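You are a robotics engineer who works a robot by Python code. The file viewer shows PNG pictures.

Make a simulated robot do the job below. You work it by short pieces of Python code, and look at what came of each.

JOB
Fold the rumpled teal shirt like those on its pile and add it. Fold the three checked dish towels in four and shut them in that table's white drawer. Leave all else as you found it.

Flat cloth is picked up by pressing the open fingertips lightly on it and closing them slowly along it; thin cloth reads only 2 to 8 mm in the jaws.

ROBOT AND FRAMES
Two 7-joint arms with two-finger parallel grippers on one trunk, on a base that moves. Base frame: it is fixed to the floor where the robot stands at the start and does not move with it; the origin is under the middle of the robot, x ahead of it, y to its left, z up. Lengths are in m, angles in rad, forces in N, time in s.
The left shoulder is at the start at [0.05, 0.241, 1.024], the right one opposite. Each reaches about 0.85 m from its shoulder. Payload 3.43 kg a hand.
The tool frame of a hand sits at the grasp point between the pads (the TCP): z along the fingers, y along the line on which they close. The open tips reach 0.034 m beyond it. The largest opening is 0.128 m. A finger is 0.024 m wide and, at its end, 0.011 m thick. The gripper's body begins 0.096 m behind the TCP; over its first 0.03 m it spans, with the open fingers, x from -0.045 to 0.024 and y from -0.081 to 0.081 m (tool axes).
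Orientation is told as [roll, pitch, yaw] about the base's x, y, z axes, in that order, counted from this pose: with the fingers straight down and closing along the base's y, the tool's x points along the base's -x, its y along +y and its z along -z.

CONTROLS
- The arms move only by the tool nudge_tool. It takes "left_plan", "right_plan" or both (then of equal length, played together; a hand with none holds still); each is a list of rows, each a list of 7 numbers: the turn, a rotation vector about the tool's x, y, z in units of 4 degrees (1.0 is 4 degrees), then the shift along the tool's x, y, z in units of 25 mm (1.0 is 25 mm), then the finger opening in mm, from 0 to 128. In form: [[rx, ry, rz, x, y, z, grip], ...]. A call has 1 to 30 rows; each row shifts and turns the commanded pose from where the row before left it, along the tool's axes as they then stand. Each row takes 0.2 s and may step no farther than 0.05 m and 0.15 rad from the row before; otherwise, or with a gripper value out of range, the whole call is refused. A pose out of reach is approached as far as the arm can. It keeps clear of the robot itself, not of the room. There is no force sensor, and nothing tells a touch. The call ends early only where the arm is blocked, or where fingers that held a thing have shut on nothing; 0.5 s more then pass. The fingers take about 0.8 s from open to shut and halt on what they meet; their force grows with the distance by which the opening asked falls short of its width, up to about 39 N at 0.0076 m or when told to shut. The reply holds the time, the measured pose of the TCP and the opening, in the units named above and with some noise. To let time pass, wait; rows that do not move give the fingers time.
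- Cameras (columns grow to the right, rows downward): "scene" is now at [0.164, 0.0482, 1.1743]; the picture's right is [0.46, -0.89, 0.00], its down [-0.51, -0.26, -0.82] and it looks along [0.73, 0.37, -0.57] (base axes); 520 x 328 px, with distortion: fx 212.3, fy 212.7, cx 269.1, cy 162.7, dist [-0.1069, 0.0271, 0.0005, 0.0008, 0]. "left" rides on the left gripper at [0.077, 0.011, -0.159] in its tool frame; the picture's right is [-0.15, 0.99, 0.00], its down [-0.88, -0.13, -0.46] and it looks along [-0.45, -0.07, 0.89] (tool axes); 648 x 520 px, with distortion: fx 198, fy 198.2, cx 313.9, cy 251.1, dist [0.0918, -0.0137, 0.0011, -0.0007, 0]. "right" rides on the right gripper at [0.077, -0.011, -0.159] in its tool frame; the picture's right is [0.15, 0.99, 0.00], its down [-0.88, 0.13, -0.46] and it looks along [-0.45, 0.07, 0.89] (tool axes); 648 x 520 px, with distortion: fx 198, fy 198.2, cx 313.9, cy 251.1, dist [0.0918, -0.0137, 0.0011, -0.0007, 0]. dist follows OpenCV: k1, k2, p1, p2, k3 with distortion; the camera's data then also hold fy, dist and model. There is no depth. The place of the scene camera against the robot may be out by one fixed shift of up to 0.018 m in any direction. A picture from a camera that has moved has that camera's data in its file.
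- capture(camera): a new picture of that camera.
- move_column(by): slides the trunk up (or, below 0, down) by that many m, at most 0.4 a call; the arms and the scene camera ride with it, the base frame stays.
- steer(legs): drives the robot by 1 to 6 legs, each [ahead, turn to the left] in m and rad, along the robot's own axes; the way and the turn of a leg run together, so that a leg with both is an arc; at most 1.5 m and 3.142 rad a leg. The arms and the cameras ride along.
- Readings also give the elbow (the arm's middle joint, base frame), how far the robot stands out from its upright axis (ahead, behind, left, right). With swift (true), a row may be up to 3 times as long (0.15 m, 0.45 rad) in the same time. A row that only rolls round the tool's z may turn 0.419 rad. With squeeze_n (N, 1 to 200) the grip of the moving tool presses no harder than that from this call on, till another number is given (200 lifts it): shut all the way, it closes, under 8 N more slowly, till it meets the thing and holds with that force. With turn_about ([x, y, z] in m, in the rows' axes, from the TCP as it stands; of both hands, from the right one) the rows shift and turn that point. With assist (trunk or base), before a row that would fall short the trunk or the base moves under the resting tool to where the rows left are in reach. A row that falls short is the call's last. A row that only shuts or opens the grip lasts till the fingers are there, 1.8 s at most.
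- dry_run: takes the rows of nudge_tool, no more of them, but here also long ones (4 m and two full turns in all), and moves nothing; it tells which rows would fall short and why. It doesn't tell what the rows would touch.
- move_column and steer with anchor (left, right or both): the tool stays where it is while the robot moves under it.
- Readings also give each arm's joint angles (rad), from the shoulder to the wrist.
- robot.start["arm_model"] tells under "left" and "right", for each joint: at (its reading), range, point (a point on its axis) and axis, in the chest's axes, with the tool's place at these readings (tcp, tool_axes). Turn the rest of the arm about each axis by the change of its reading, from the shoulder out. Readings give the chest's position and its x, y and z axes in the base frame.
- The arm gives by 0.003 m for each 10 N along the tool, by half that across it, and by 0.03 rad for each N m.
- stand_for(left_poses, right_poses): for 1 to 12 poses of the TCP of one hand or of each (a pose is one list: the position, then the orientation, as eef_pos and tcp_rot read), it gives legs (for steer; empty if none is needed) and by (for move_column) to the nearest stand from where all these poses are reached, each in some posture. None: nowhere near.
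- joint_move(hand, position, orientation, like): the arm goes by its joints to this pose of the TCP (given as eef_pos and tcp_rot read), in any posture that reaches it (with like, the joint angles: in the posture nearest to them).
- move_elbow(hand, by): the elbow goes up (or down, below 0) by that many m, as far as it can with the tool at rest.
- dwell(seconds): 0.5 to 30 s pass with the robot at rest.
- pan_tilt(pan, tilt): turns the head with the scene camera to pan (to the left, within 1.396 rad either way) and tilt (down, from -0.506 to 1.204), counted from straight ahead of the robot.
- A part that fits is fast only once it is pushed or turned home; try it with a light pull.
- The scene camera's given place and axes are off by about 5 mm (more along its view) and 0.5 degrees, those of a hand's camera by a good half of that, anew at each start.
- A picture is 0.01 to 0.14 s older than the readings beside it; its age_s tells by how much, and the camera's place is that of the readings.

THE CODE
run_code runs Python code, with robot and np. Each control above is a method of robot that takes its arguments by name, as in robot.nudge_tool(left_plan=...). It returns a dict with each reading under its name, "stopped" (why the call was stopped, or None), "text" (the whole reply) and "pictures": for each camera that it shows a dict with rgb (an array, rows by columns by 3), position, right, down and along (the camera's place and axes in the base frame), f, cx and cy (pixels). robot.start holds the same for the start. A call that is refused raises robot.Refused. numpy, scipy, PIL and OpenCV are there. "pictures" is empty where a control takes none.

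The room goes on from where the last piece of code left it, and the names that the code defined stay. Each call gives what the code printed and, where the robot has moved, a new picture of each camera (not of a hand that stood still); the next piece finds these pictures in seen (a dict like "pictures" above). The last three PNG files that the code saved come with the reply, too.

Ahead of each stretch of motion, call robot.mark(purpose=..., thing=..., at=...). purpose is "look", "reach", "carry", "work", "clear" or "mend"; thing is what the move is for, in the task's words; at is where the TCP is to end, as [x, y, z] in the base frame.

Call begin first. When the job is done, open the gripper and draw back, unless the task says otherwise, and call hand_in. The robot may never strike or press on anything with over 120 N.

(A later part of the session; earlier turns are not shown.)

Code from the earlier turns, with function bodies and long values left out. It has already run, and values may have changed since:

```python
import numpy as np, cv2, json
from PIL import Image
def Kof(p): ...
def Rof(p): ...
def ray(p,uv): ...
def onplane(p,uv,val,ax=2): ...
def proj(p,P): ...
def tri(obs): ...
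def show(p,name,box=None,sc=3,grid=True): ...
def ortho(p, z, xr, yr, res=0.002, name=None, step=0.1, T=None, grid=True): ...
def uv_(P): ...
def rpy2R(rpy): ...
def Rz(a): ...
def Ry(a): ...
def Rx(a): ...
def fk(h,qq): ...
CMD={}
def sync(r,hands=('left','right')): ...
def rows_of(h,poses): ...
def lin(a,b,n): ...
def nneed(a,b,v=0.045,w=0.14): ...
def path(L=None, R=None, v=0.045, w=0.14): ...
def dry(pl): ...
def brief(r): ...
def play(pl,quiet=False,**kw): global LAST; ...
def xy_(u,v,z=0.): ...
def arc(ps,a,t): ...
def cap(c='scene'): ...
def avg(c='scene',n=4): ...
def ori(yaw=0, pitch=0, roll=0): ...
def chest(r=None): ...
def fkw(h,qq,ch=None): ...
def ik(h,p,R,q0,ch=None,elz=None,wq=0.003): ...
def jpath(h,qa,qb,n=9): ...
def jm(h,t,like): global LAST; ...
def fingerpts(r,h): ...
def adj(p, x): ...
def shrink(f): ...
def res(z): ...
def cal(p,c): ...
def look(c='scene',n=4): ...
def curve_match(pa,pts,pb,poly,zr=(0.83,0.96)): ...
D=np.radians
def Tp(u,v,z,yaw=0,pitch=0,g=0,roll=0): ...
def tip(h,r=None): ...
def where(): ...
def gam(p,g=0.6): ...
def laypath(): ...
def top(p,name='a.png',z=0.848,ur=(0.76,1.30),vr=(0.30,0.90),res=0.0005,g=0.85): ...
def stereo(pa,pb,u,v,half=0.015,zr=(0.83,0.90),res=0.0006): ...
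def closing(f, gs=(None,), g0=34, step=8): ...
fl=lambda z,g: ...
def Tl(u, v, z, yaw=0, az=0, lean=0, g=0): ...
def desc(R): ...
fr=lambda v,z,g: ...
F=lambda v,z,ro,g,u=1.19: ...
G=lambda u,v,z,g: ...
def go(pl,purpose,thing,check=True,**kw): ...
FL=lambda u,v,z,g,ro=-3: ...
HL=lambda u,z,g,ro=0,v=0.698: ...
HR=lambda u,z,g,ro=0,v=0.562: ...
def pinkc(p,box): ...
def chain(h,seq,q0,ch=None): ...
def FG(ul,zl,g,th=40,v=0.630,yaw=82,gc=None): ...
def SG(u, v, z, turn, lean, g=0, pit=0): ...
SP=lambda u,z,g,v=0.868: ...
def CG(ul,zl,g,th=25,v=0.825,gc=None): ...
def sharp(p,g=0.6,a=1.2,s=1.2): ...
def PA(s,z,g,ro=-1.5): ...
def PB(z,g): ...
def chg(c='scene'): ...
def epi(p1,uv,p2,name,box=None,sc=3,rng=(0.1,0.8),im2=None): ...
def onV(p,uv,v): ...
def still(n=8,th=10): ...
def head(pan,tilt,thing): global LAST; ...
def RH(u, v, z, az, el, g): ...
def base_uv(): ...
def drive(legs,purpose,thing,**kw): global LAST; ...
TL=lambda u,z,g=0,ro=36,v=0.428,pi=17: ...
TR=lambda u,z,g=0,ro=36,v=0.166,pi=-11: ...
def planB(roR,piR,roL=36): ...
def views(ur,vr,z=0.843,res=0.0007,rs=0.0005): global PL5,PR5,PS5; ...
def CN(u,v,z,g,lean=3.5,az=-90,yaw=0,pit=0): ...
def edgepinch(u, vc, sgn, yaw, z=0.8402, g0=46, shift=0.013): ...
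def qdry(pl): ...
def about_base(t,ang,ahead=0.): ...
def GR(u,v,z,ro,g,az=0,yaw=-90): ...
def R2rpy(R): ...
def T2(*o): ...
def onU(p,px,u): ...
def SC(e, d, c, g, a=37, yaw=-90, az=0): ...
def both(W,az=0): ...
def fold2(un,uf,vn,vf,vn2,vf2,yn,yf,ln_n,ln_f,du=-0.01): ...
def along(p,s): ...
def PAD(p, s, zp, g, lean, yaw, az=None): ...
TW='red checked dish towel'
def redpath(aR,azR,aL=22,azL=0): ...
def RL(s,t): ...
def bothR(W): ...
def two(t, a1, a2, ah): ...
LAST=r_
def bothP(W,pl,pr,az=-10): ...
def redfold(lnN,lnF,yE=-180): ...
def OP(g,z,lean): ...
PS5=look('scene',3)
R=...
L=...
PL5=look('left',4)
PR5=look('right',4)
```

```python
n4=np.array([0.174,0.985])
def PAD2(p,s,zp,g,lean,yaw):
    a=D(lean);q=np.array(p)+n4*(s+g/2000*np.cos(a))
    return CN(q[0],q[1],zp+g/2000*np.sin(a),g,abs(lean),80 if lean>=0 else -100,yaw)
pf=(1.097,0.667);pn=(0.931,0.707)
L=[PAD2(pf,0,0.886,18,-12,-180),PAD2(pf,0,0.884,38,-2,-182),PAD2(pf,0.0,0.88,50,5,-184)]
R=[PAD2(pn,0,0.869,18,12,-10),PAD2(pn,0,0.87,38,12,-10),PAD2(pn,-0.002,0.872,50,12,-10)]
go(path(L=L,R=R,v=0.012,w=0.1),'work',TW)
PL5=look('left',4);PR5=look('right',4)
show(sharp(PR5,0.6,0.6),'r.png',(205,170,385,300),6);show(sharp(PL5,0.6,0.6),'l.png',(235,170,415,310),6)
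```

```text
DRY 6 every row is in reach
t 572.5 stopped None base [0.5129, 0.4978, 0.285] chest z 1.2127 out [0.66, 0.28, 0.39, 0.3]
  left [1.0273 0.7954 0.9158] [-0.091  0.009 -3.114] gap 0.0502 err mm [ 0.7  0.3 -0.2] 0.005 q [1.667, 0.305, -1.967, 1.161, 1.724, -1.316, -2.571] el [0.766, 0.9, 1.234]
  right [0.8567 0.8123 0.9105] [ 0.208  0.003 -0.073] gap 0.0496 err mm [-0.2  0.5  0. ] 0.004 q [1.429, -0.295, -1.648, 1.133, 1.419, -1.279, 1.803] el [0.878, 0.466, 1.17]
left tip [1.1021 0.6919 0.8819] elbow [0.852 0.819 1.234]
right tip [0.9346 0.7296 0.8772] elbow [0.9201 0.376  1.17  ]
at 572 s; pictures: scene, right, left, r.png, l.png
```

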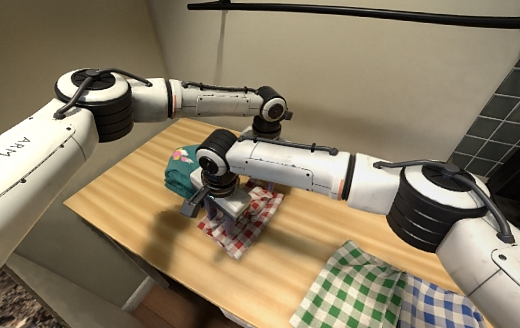

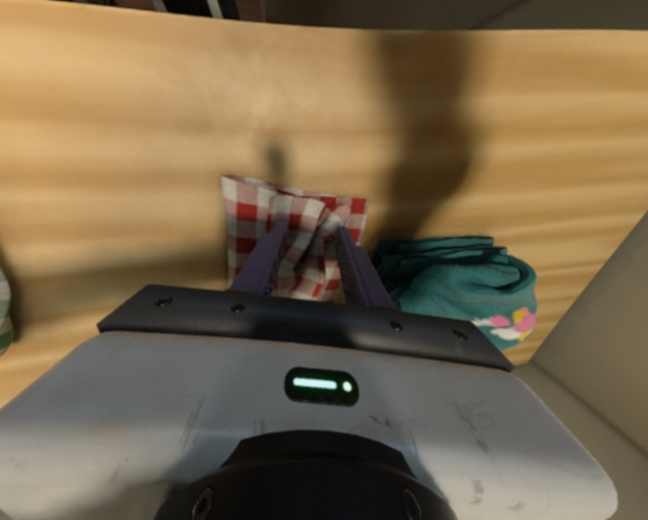

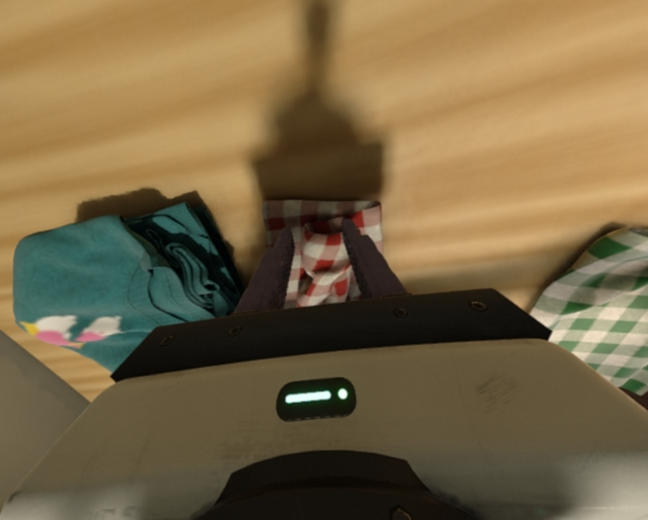

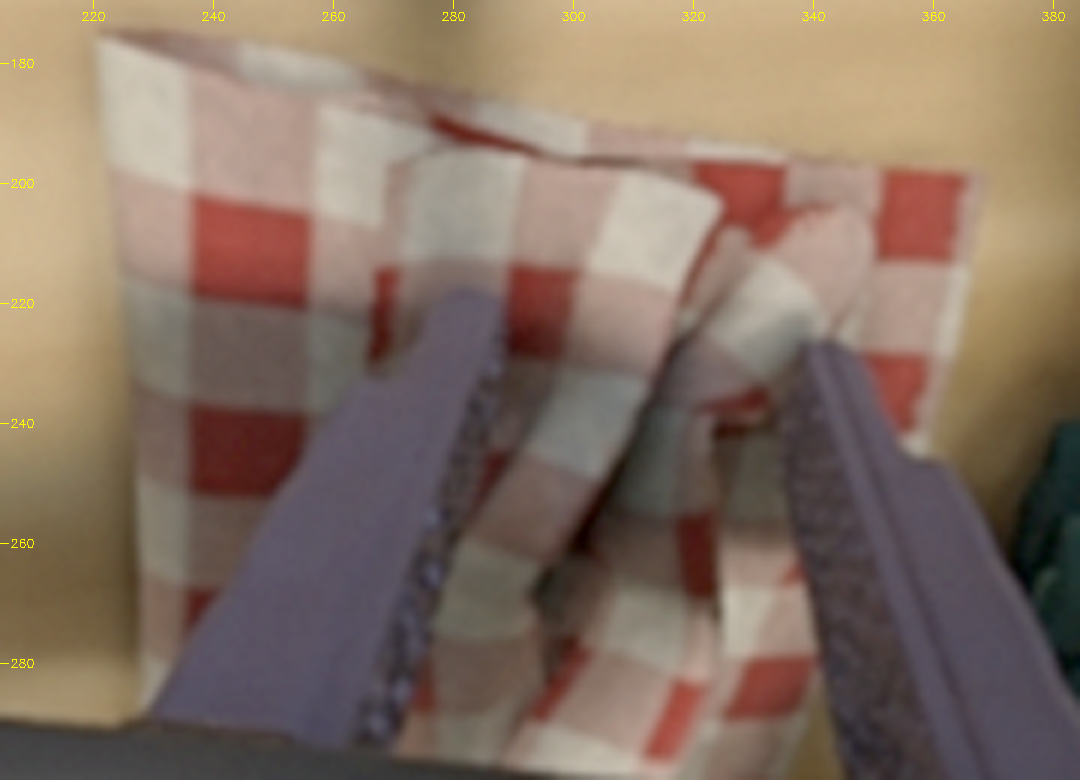

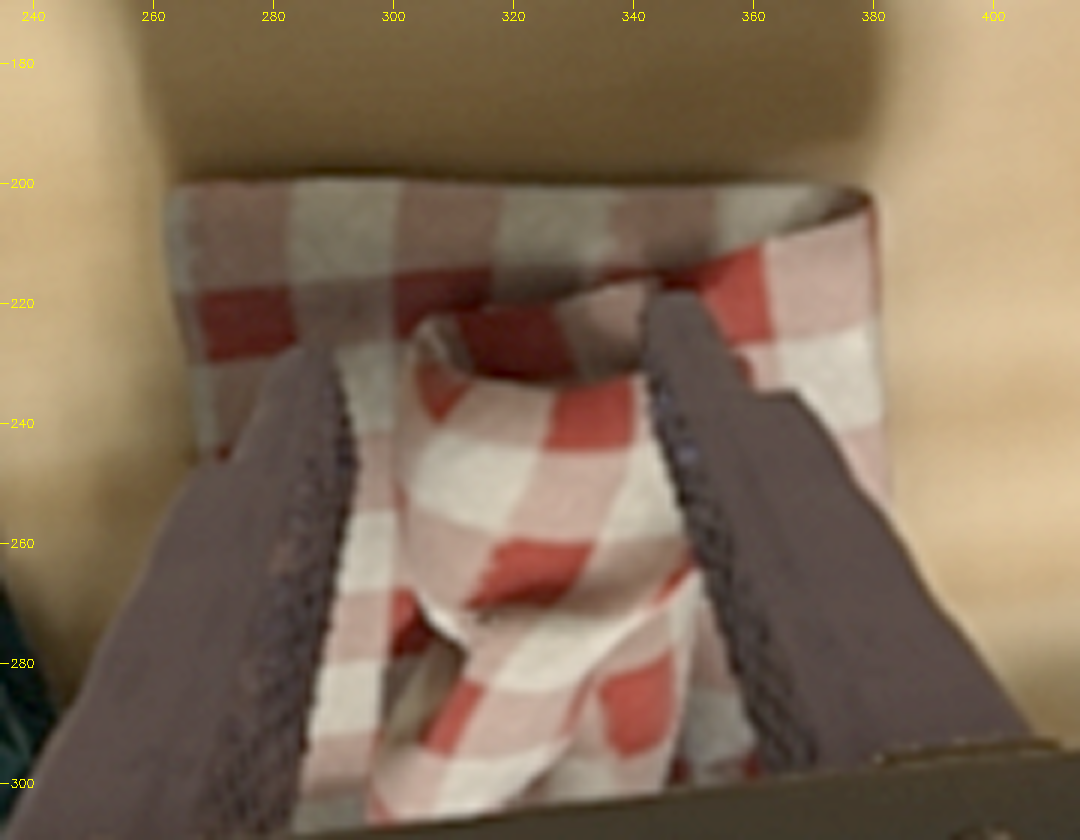

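```python
L=[PAD2(pf,-0.004,0.881,50,5,-184),PAD2(pf,-0.008,0.877,50,5,-184),PAD2(pf,-0.008,0.872,50,5,-184),PAD2(pf,0.03,0.872,44,5,-183),PAD2(pf,0.055,0.872,32,4,-182),PAD2(pf,0.078,0.873,24,3,-181)]
R=[PAD2(pn,-0.008,0.878,50,12,-10),PAD2(pn,-0.031,0.877,50,12,-10),PAD2(pn,-0.031,0.858,50,12,-10),PAD2(pn,0.02,0.857,44,18,-10),PAD2(pn,0.055,0.858,32,24,-10),PAD2(pn,0.085,0.861,24,30,-10)]
go(path(L=L,R=R,v=[0.012,0.024,0.012,0.013,0.013,0.013],w=0.1),'work',TW)
PL5=look('left',4);PR5=look('right',4)
show(sharp(PR5,0.6,0.6),'r.png',(135,165,365,300),5);show(sharp(PL5,0.6,0.6),'l.png',(275,165,475,310),5)
```

```text
DRY 12 every row is in reach
t 575.4 stopped None base [0.5129, 0.4978, 0.285] chest z 1.2126 out [0.69, 0.28, 0.42, 0.3]
  left [1.0315 0.8614 0.9074] [-0.051  0.007 -3.058] gap 0.0241 err mm [-0.   0.2 -0.2] 0.002 q [1.63, 0.398, -1.957, 1.052, 1.754, -1.3, -2.716] el [0.751, 0.924, 1.223]
  right [0.8613 0.8742 0.8964] [ 0.524 -0.002 -0.073] gap 0.0235 err mm [-0.3 -0.4 -0. ] 0.003 q [1.319, -0.278, -1.653, 1.133, 1.222, -0.951, 1.838] el [0.875, 0.459, 1.138]
left tip [1.1126 0.7558 0.8734] elbow [0.8395 0.8444 1.223 ]
right tip [0.9473 0.8006 0.867 ] elbow [0.9165 0.3694 1.138 ]
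at 575 s; pictures: scene, right, left, r.png, l.png
```

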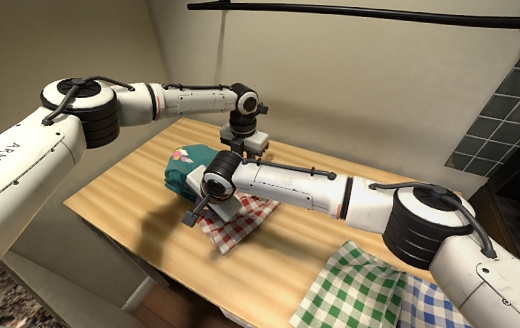

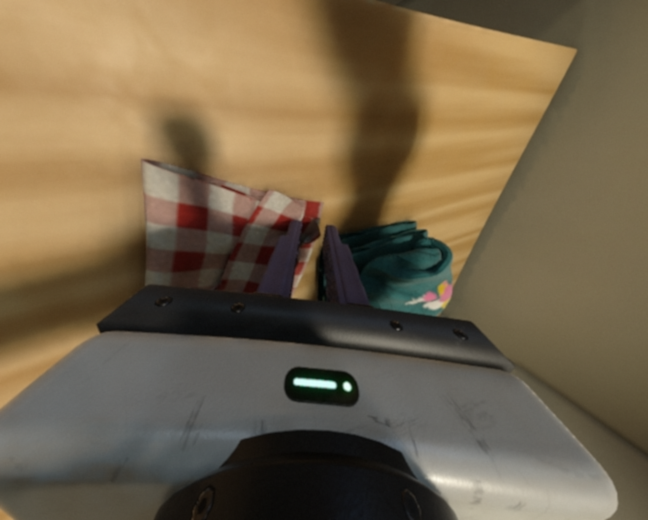

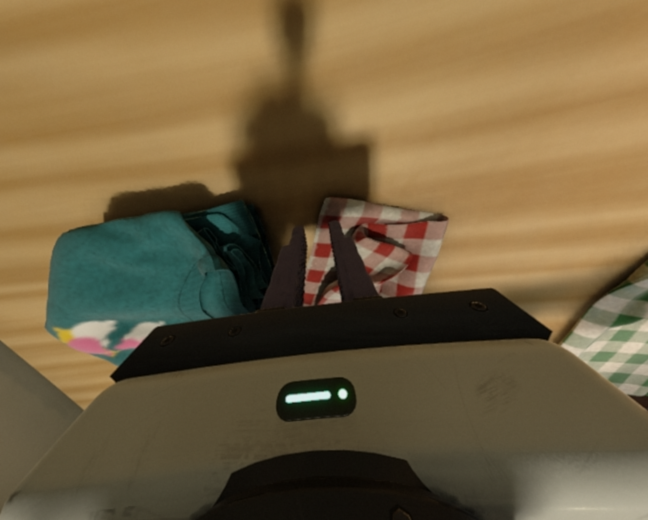

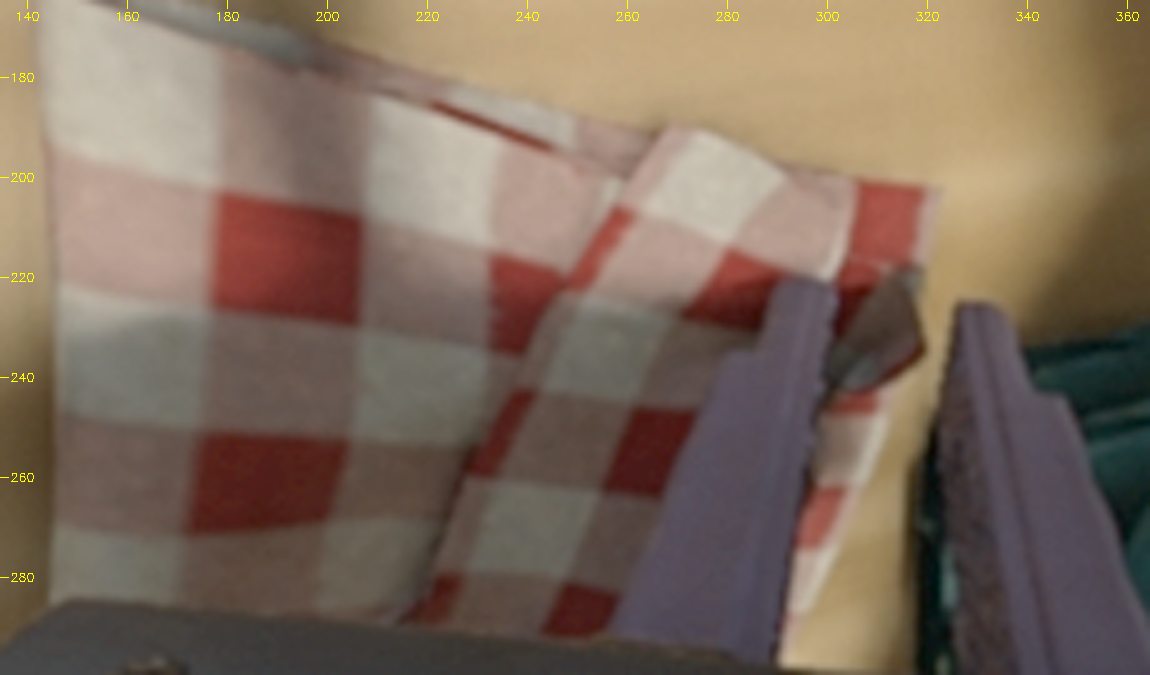

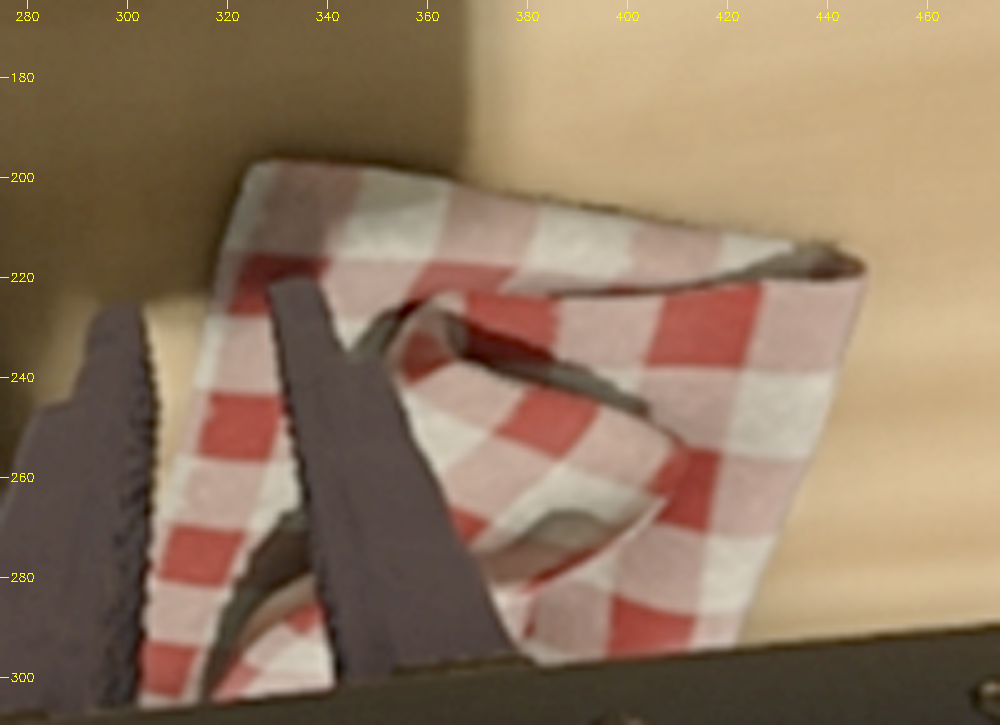

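```python
L=[CN(1.112,0.752,0.90,30,3,80,-181),CN(1.085,0.70,0.955,50,2,80,-184)]
R=[CN(0.945,0.79,0.895,30,27,80,-10),CN(0.90,0.73,0.945,50,14,80,-10)]
go(path(L=L,R=R,v=[0.015,0.03],w=0.1),'mend',TW)
views((0.86,1.18),(0.58,0.86),z=0.858,res=0.0005)
show(sharp(PR5,0.6,0.6),'r.png',(225,185,385,305),7);show(sharp(PL5,0.6,0.6),'l.png',(235,165,395,305),7)
```

```text
DRY 6 every row is in reach
t 577.2 stopped None base [0.5129, 0.4978, 0.285] chest z 1.2124 out [0.65, 0.28, 0.42, 0.3]
  left [1.0098 0.8039 0.9891] [-0.04   0.005 -3.112] gap 0.0502 err mm [0.2 0.3 0.1] 0.005 q [1.799, 0.414, -1.916, 1.281, 1.81, -1.412, -2.581] el [0.7421, 0.926, 1.272]
  right [0.8222 0.8078 0.9779] [ 0.246 -0.002 -0.077] gap 0.0496 err mm [ 0.2 -0.2 -0.1] 0.004 q [1.541, -0.262, -1.559, 1.328, 1.443, -1.356, 1.958] el [0.887, 0.458, 1.204]
left tip [1.0853 0.7004 0.9551] elbow [0.8308 0.8473 1.272 ]
right tip [0.9003 0.7298 0.9449] elbow [0.9283 0.3672 1.204 ]
at 577 s; pictures: scene, right, left, a.png, r.png, l.png
```

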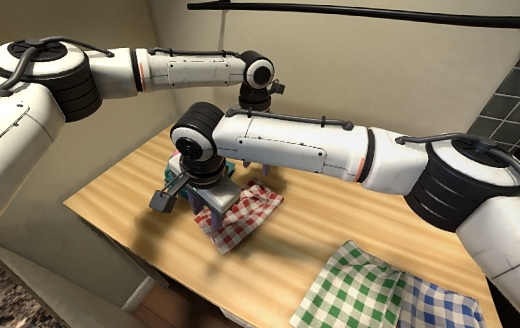

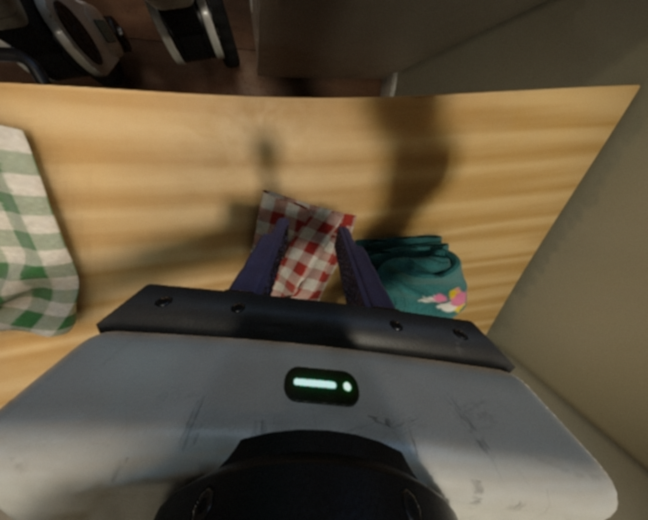

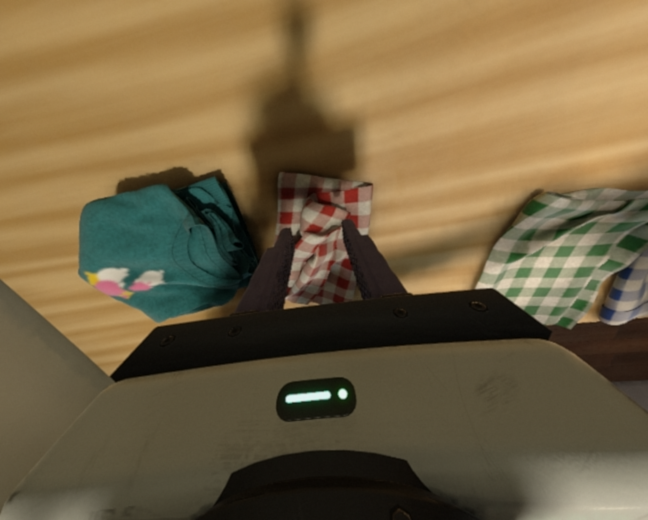

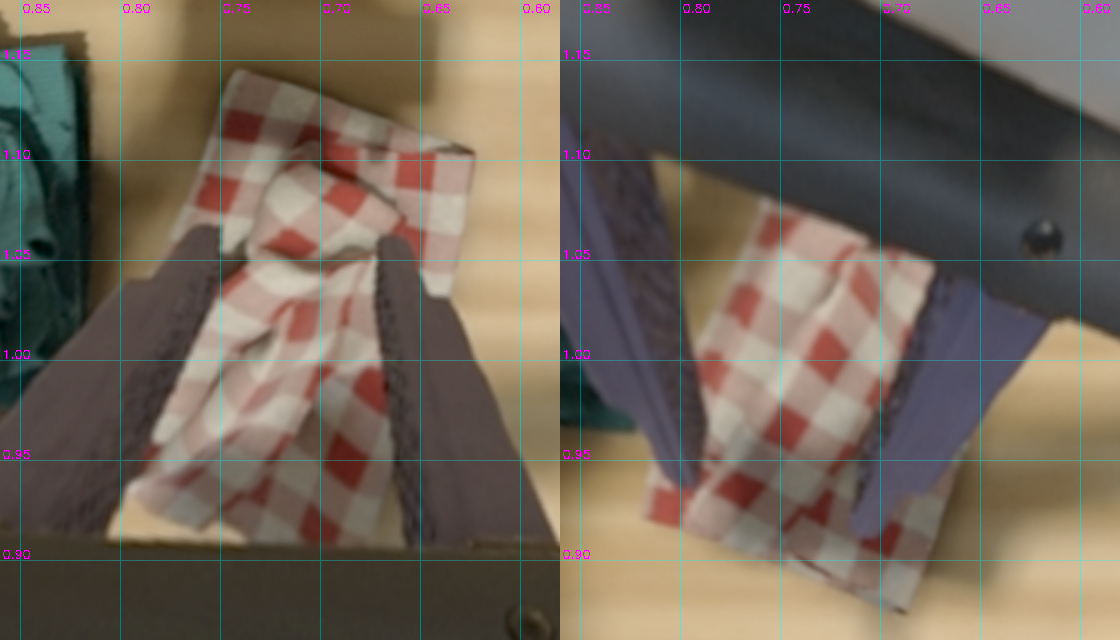

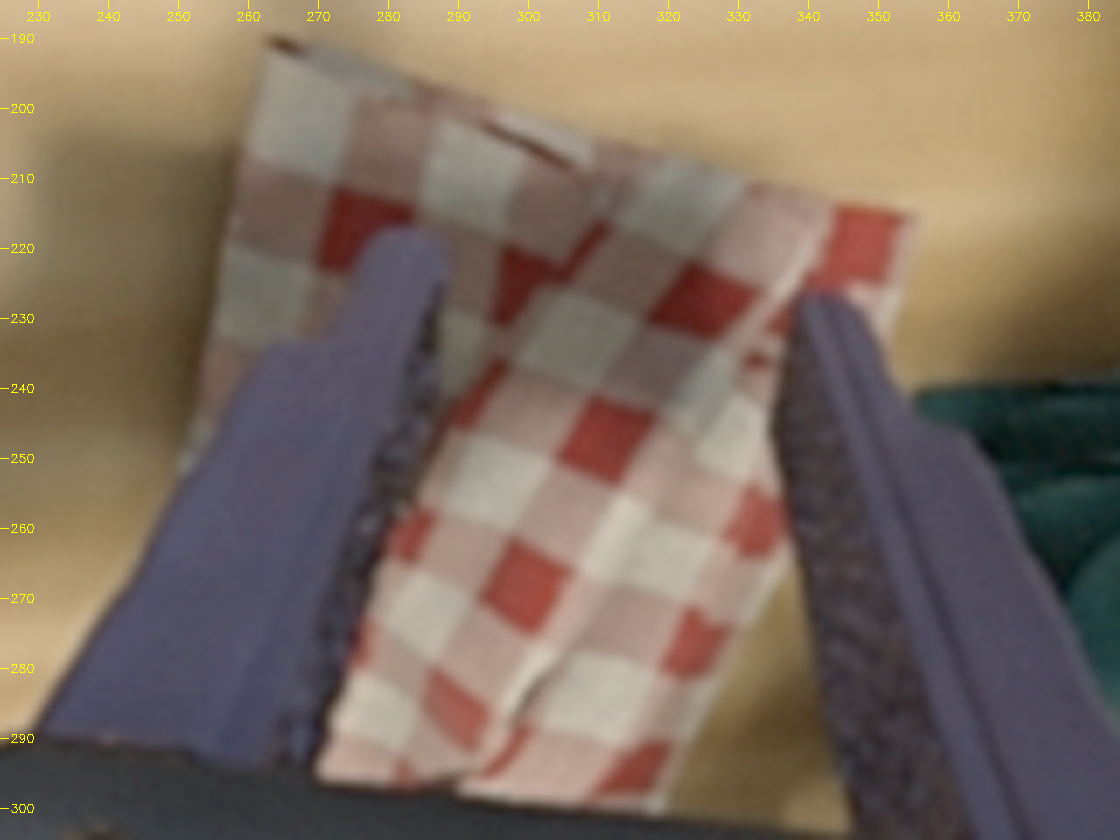

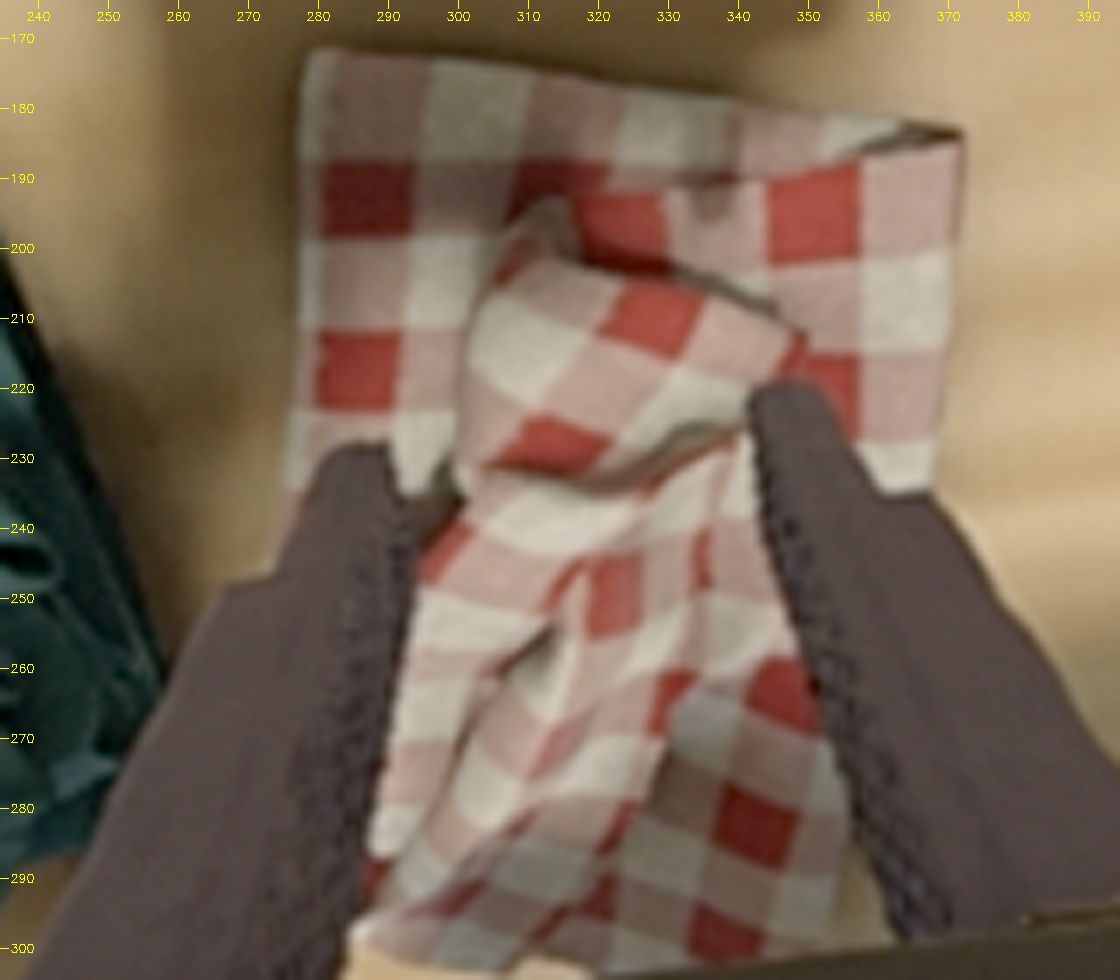

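```python
PS5=look('scene',6)
show(sharp(PS5,0.7,0.8),'s.png',(190,170,300,265),9)
T2((PR5,(262.5,190)),(PS5,(222.3,253)));T2((PL5,(372,184)),(PS5,(284,197)));T2((PL5,(349.5,212.5)),(PS5,(268,200)))
for z in (0.85,0.858,0.866):
    print(z,[uv_(onplane(PR5,p,z))[0][:2].round(3) for p in [(262.5,190),(258,215),(250,251)]],[uv_(onplane(PL5,p,z))[0][:2].round(3) for p in [(372,184),(370,210),(367,234),(356,280),(350,303)]])
```

```text
[0.873  0.6865 0.8605] [array([-0. ,  0.4]), array([-0.1,  0.1])]
[1.1024 0.6206 0.8505] [array([ 0.6, -0.5]), array([-0.3,  0. ])]
[1.07   0.6573 0.8543] [array([-0.1,  0. ]), array([0., 0.])]
0.85 [array([0.875, 0.687]), array([0.908, 0.675]), array([0.962, 0.655])] [array([1.102, 0.621]), array([1.066, 0.627]), array([1.029, 0.635]), array([0.945, 0.663]), array([0.895, 0.681])]
0.858 [array([0.873, 0.687]), array([0.905, 0.676]), array([0.958, 0.656])] [array([1.103, 0.623]), array([1.069, 0.629]), array([1.032, 0.636]), array([0.951, 0.663]), array([0.902, 0.681])]
0.866 [array([0.871, 0.687]), array([0.902, 0.676]), array([0.953, 0.657])] [array([1.105, 0.625]), array([1.071, 0.63 ]), array([1.036, 0.637]), array([0.956, 0.664]), array([0.909, 0.681])]
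at 577 s; pictures: s.png
```

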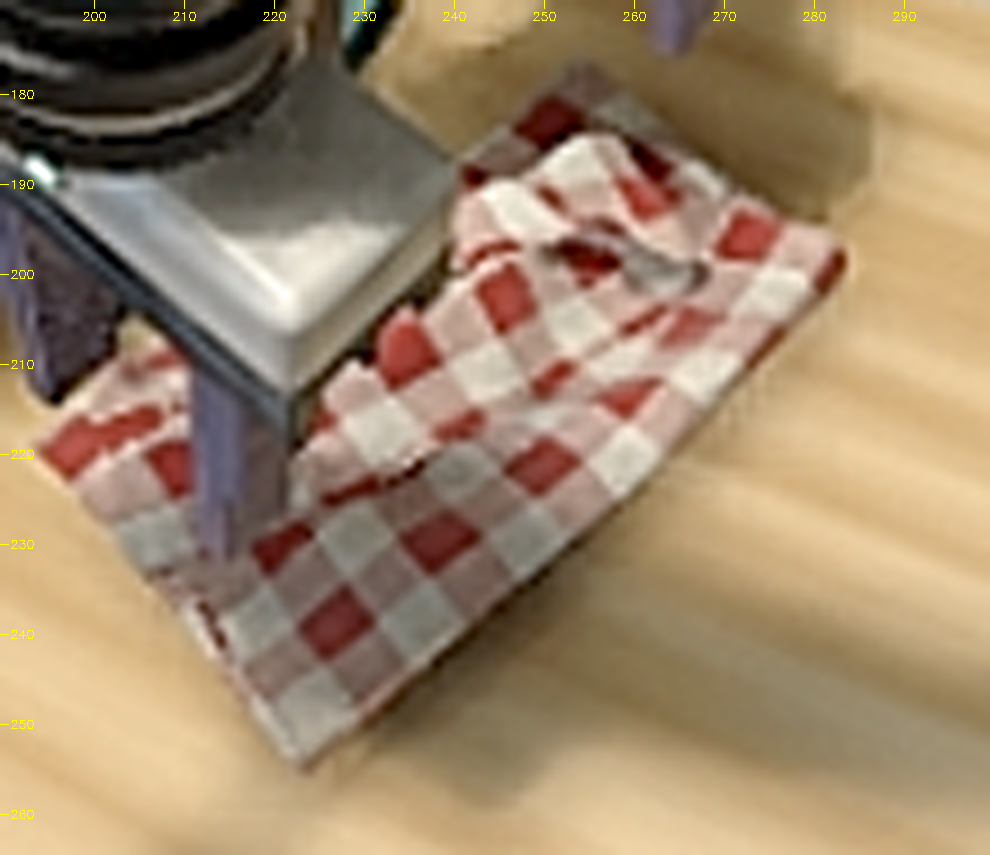

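```python
print(base_uv())
print(CMD)
```

```text
[0.56   0.4441 0.185 ]
{'left': (array([1.0096, 0.8036, 0.989 ]), array([[ 0.9995,  0.0302,  0.0026],
       [ 0.0301, -0.9989,  0.0348],
       [ 0.0036, -0.0347, -0.9994]]), 50.0), 'right': (array([0.822, 0.808, 0.978]), array([[-0.9972,  0.0723,  0.018 ],
       [ 0.0745,  0.9676,  0.2413],
       [-0.    ,  0.2419, -0.9703]]), 50.0)}
at 577 s; pictures: none, as the robot has not moved
```

```python
views((0.74,1.24),(0.05,0.90),z=0.846,res=0.0009,rs=0.0008)
show(PS5,'s.png',None,2) if True else None
print(LAST['text'][:1500])
```

```text
time: 577.2
left_eef_pos: [1.0098, 0.8039, 0.9891]
left_tcp_rot: [-0.04, 0.005, -3.112]
left_finger_gap: 0.0502
left_joint angles: [1.799, 0.414, -1.916, 1.281, 1.81, -1.412, -2.581]
left_elbow: [0.7421, 0.926, 1.272]
right_eef_pos: [0.8222, 0.8078, 0.9779]
right_tcp_rot: [0.246, -0.002, -0.077]
right_finger_gap: 0.0496
right_joint angles: [1.541, -0.262, -1.559, 1.328, 1.443, -1.356, 1.958]
right_elbow: [0.887, 0.458, 1.204]
left joints allow a turn about the tool's z of: [0.349, -5.76]
right joints allow a turn about the tool's z of: [1.047, -4.887]
trunk travel left (down, up): [-0.384, 0.017]
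robot x, y, heading: [0.5129, 0.4978, 0.285]
stands out: [0.65, 0.28, 0.42, 0.3]
chest position: [0.5175, 0.4982, 1.2124]
chest axes: [[0.9604, 0.2786, -0.0001], [-0.2786, 0.9604, 0.0], [0.0001, 0.0001, 1.0]]
head pan, tilt: [0.251, 0.719]
at 577 s; pictures: t.png, a.png, s.png
```

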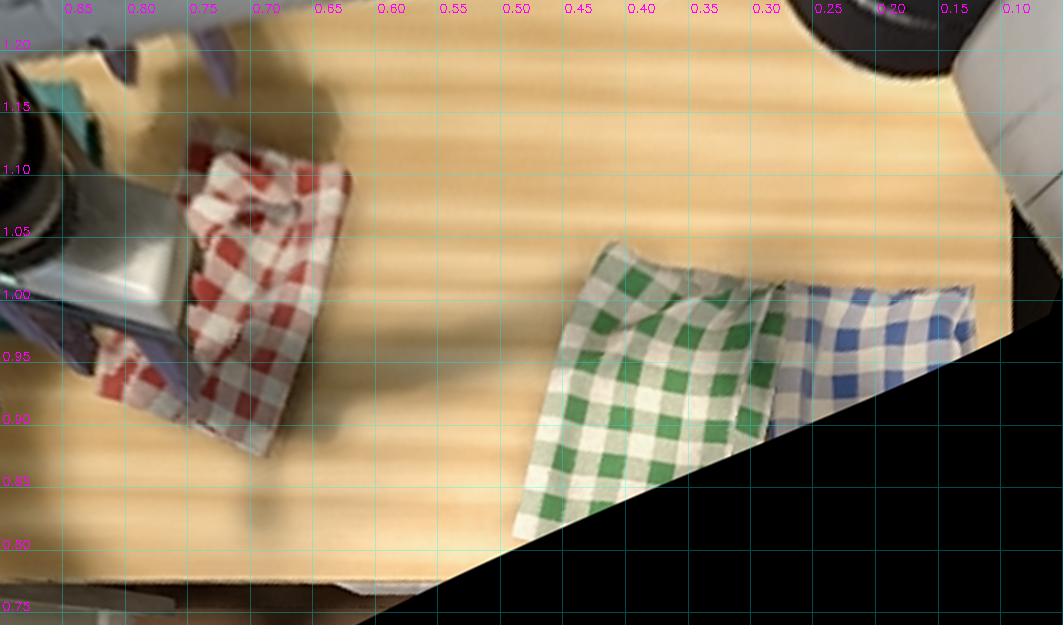

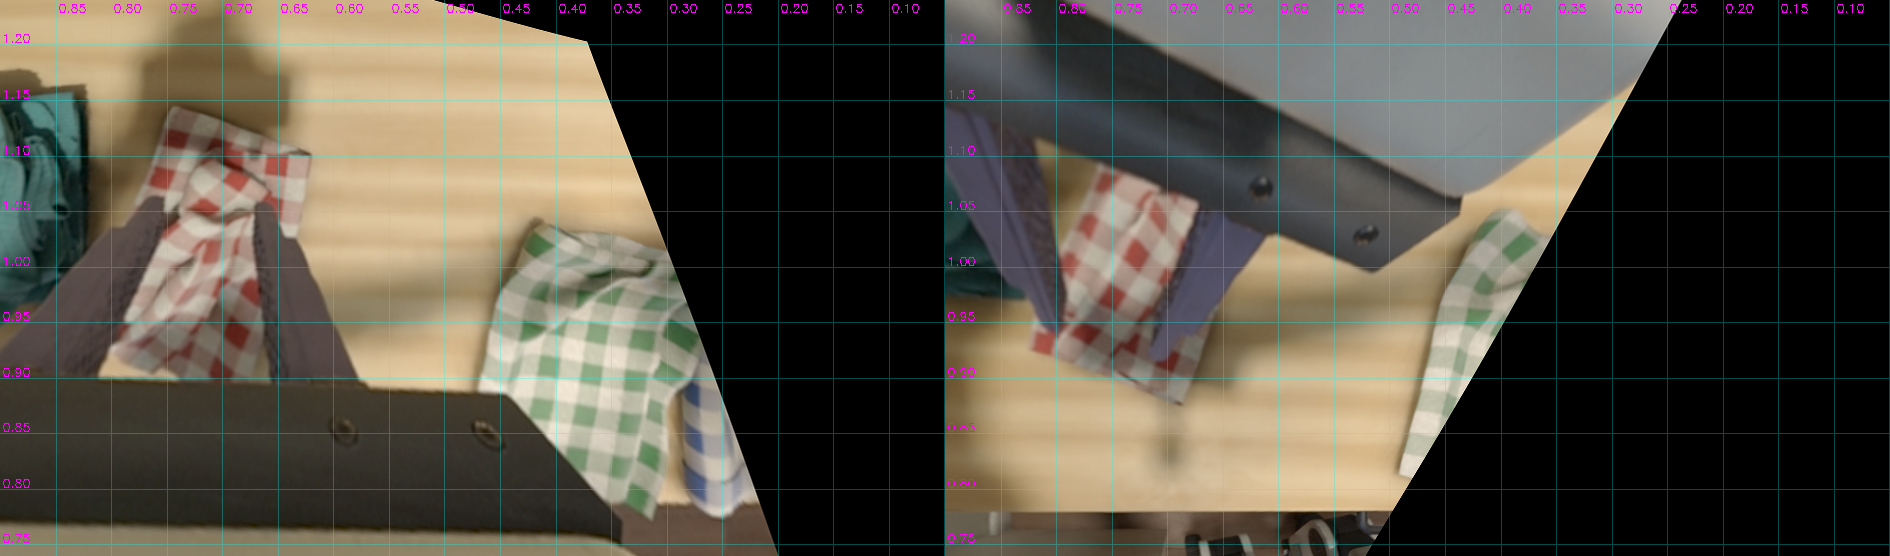

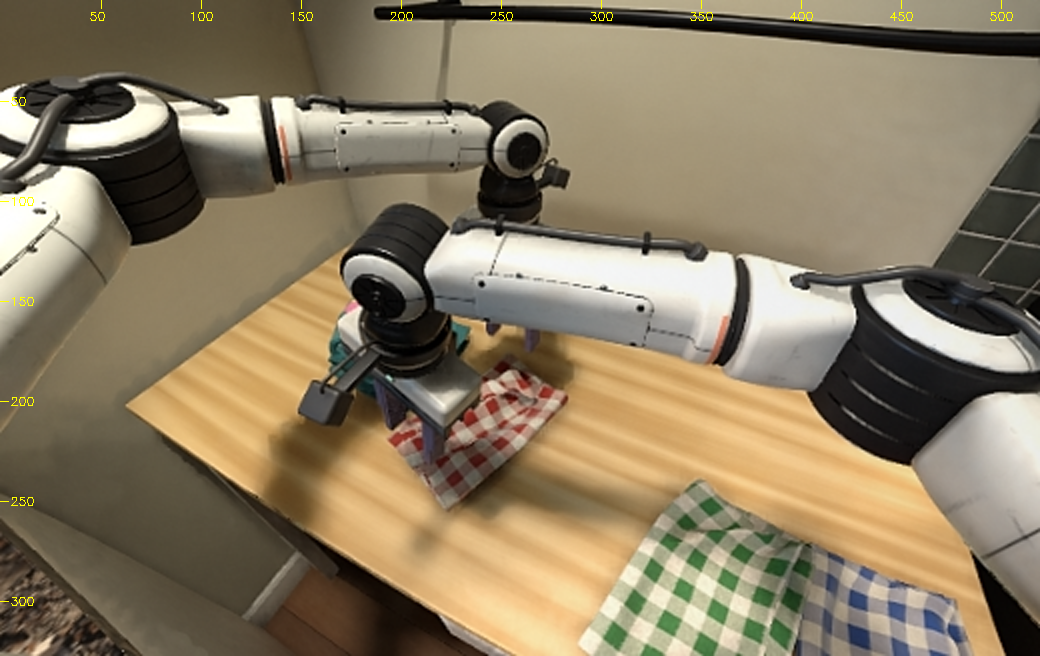

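```python
a=top(PR5,None,0.85,(0.84,1.18),(0.58,0.86),0.0005,0.7);b=top(PL5,None,0.85,(0.84,1.18),(0.58,0.86),0.0005,0.7);c=top(PS5,None,0.85,(0.84,1.18),(0.58,0.86),0.0005,0.8)
Image.fromarray(np.hstack([b,a,c])).save('a.png')
show(gam(PL5,0.7),'l.png',(200,150,480,420),4)
show(gam(PR5,0.7),'r.png',(150,120,480,420),4)
```

```text
at 577 s; pictures: a.png, l.png, r.png
```

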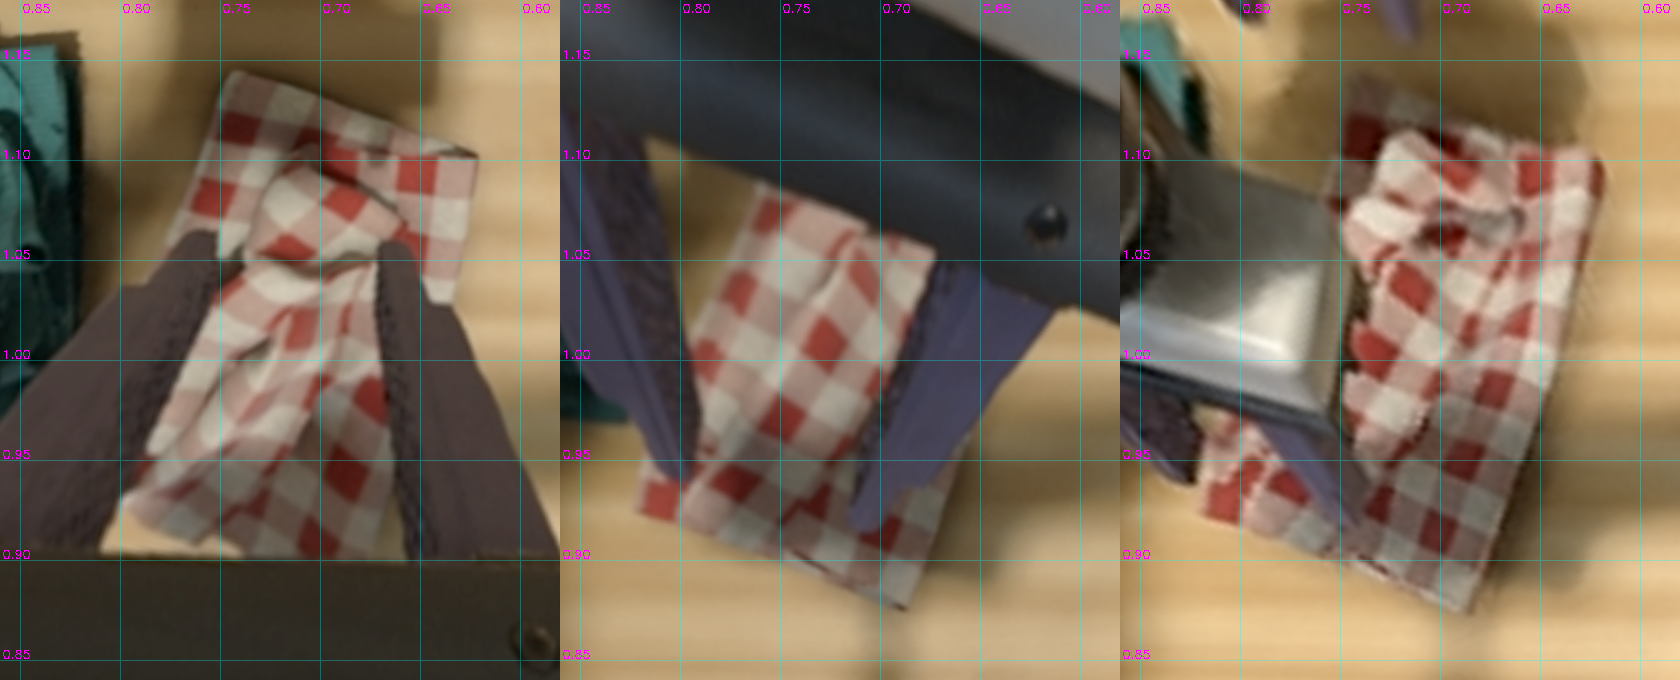

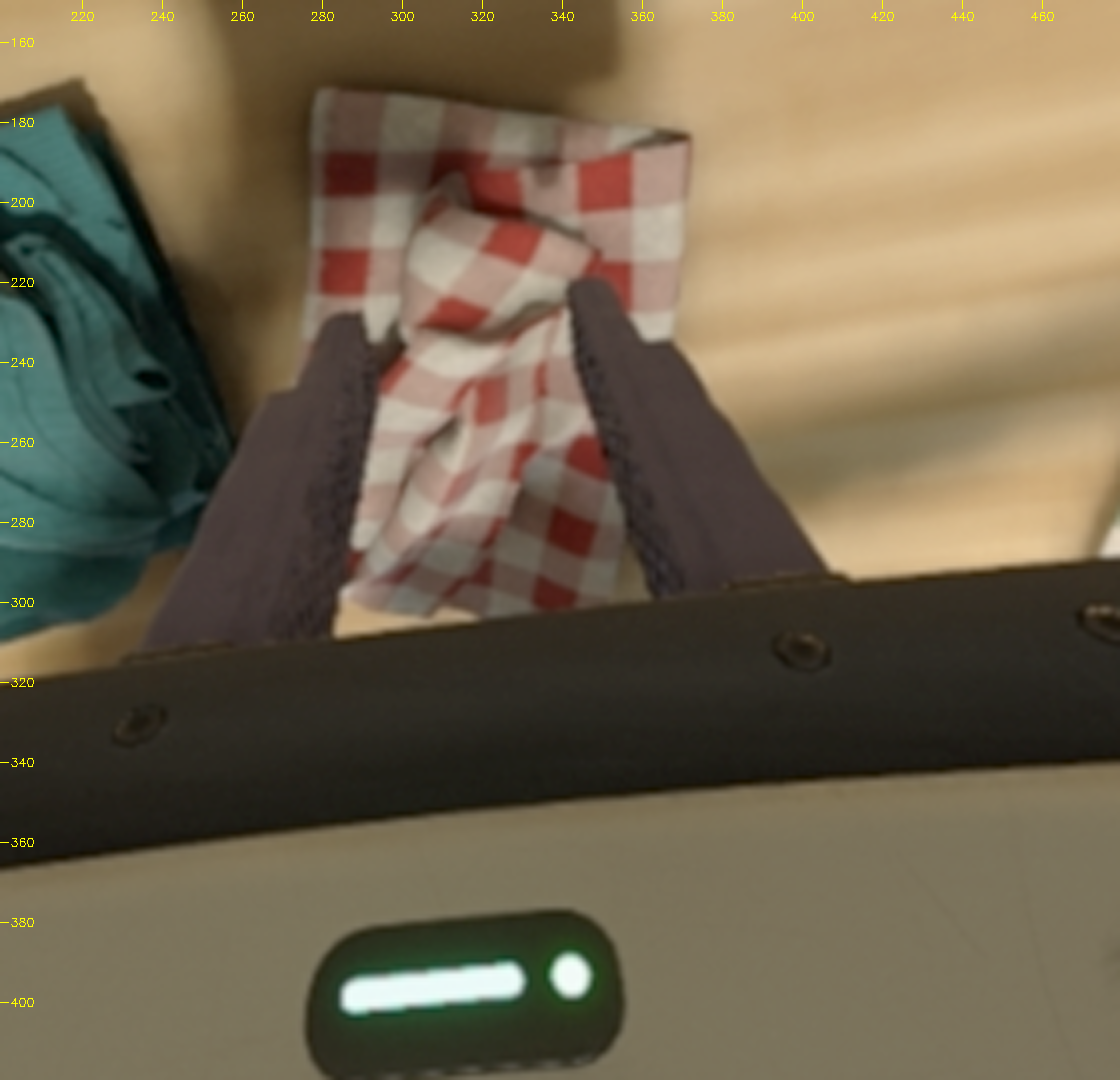

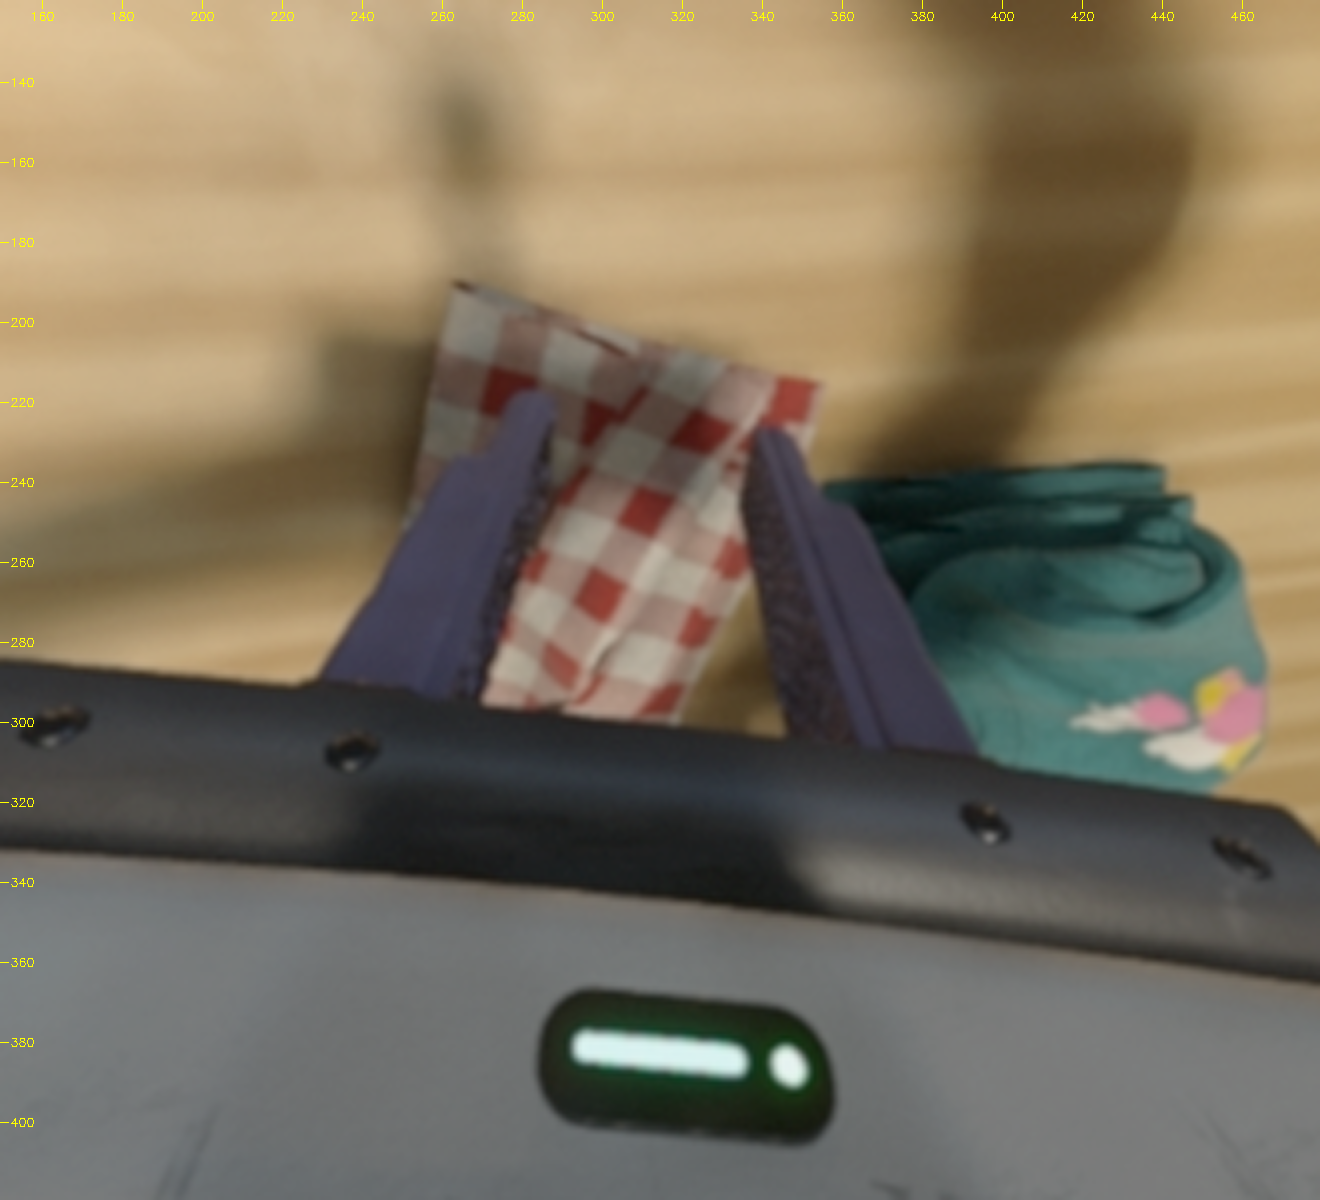

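```python
def ep(pt,naz,yaw,span,out=0.011,h=0.0045,zt=0.8385,imove=0.008,pit=0,cap=9.,n=6):
    # pinch a fold edge at pt; cloth lies toward room azimuth naz; inner finger 'span' inside, outer finger 'out' outside
    nv=np.array([np.cos(D(naz)),np.sin(D(naz))]);pt=np.array(pt,float)
    g0=(span+out)*1000
    def P(s_in,g,dz=0.):
        c=pt+nv*(s_in-g/2000)
        t=min(cap,np.degrees(np.arcsin(h/(g/1000+0.011))))
        z=zt+np.sin(D(t))*(g/2000+0.0055)+dz+0.012*np.sin(D(abs(pit)))
        return CN(c[0],c[1],z,g,t,naz,yaw,pit)
    W=[P(span,g0,0.03),P(span,g0,0.014),P(span,g0)]
    gs=list(np.linspace(g0,14,n)[1:])+[0]
    for g in gs: W.append(P(span-imove*min(1,(g0-g)/(g0-8)),g))
    return W+[W[-1]]
WR=ep((0.903,0.6767),72,-18,0.035)
WL=ep((1.085,0.6245),78,-192,0.027,imove=0.006)
for w in (WR,WL): print([ (uv_(x[0]+0.034*x[1][:,2])[0].round(4).tolist(),round(x[2])) for x in w])
pl=path(L=WL,R=WR)
print(len(pl['left']),qdry(pl))
for turn in (0.05,0.1):
    print(turn,qdry(path(L=[about_base(x,turn) for x in WL[:3]],R=[about_base(x,turn) for x in WR[:3]])))
```

```text
[([0.9067, 0.6881, 0.8708], 46), ([0.9067, 0.6881, 0.8548], 46), ([0.9067, 0.6881, 0.8408], 46), ([0.9073, 0.6899, 0.8408], 40), ([0.9079, 0.6916, 0.8408], 33), ([0.9084, 0.6934, 0.8408], 27), ([0.909, 0.6952, 0.8408], 20), ([0.9096, 0.6969, 0.8405], 14), ([0.9113, 0.7024, 0.8394], 0), ([0.9113, 0.7024, 0.8394], 0)]
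[([1.0867, 0.6323, 0.8708], 38), ([1.0867, 0.6323, 0.8548], 38), ([1.0867, 0.6323, 0.8408], 38), ([1.087, 0.6337, 0.8408], 33), ([1.0873, 0.6351, 0.8408], 28), ([1.0876, 0.6366, 0.8408], 24), ([1.0879, 0.638, 0.8408], 19), ([1.0882, 0.6394, 0.8405], 14), ([1.0894, 0.645, 0.8394], 0), ([1.0894, 0.645, 0.8394], 0)]
12 every row is in reach
0.05 every row is in reach
0.1 every row is in reach
at 577 s; pictures: scene
```

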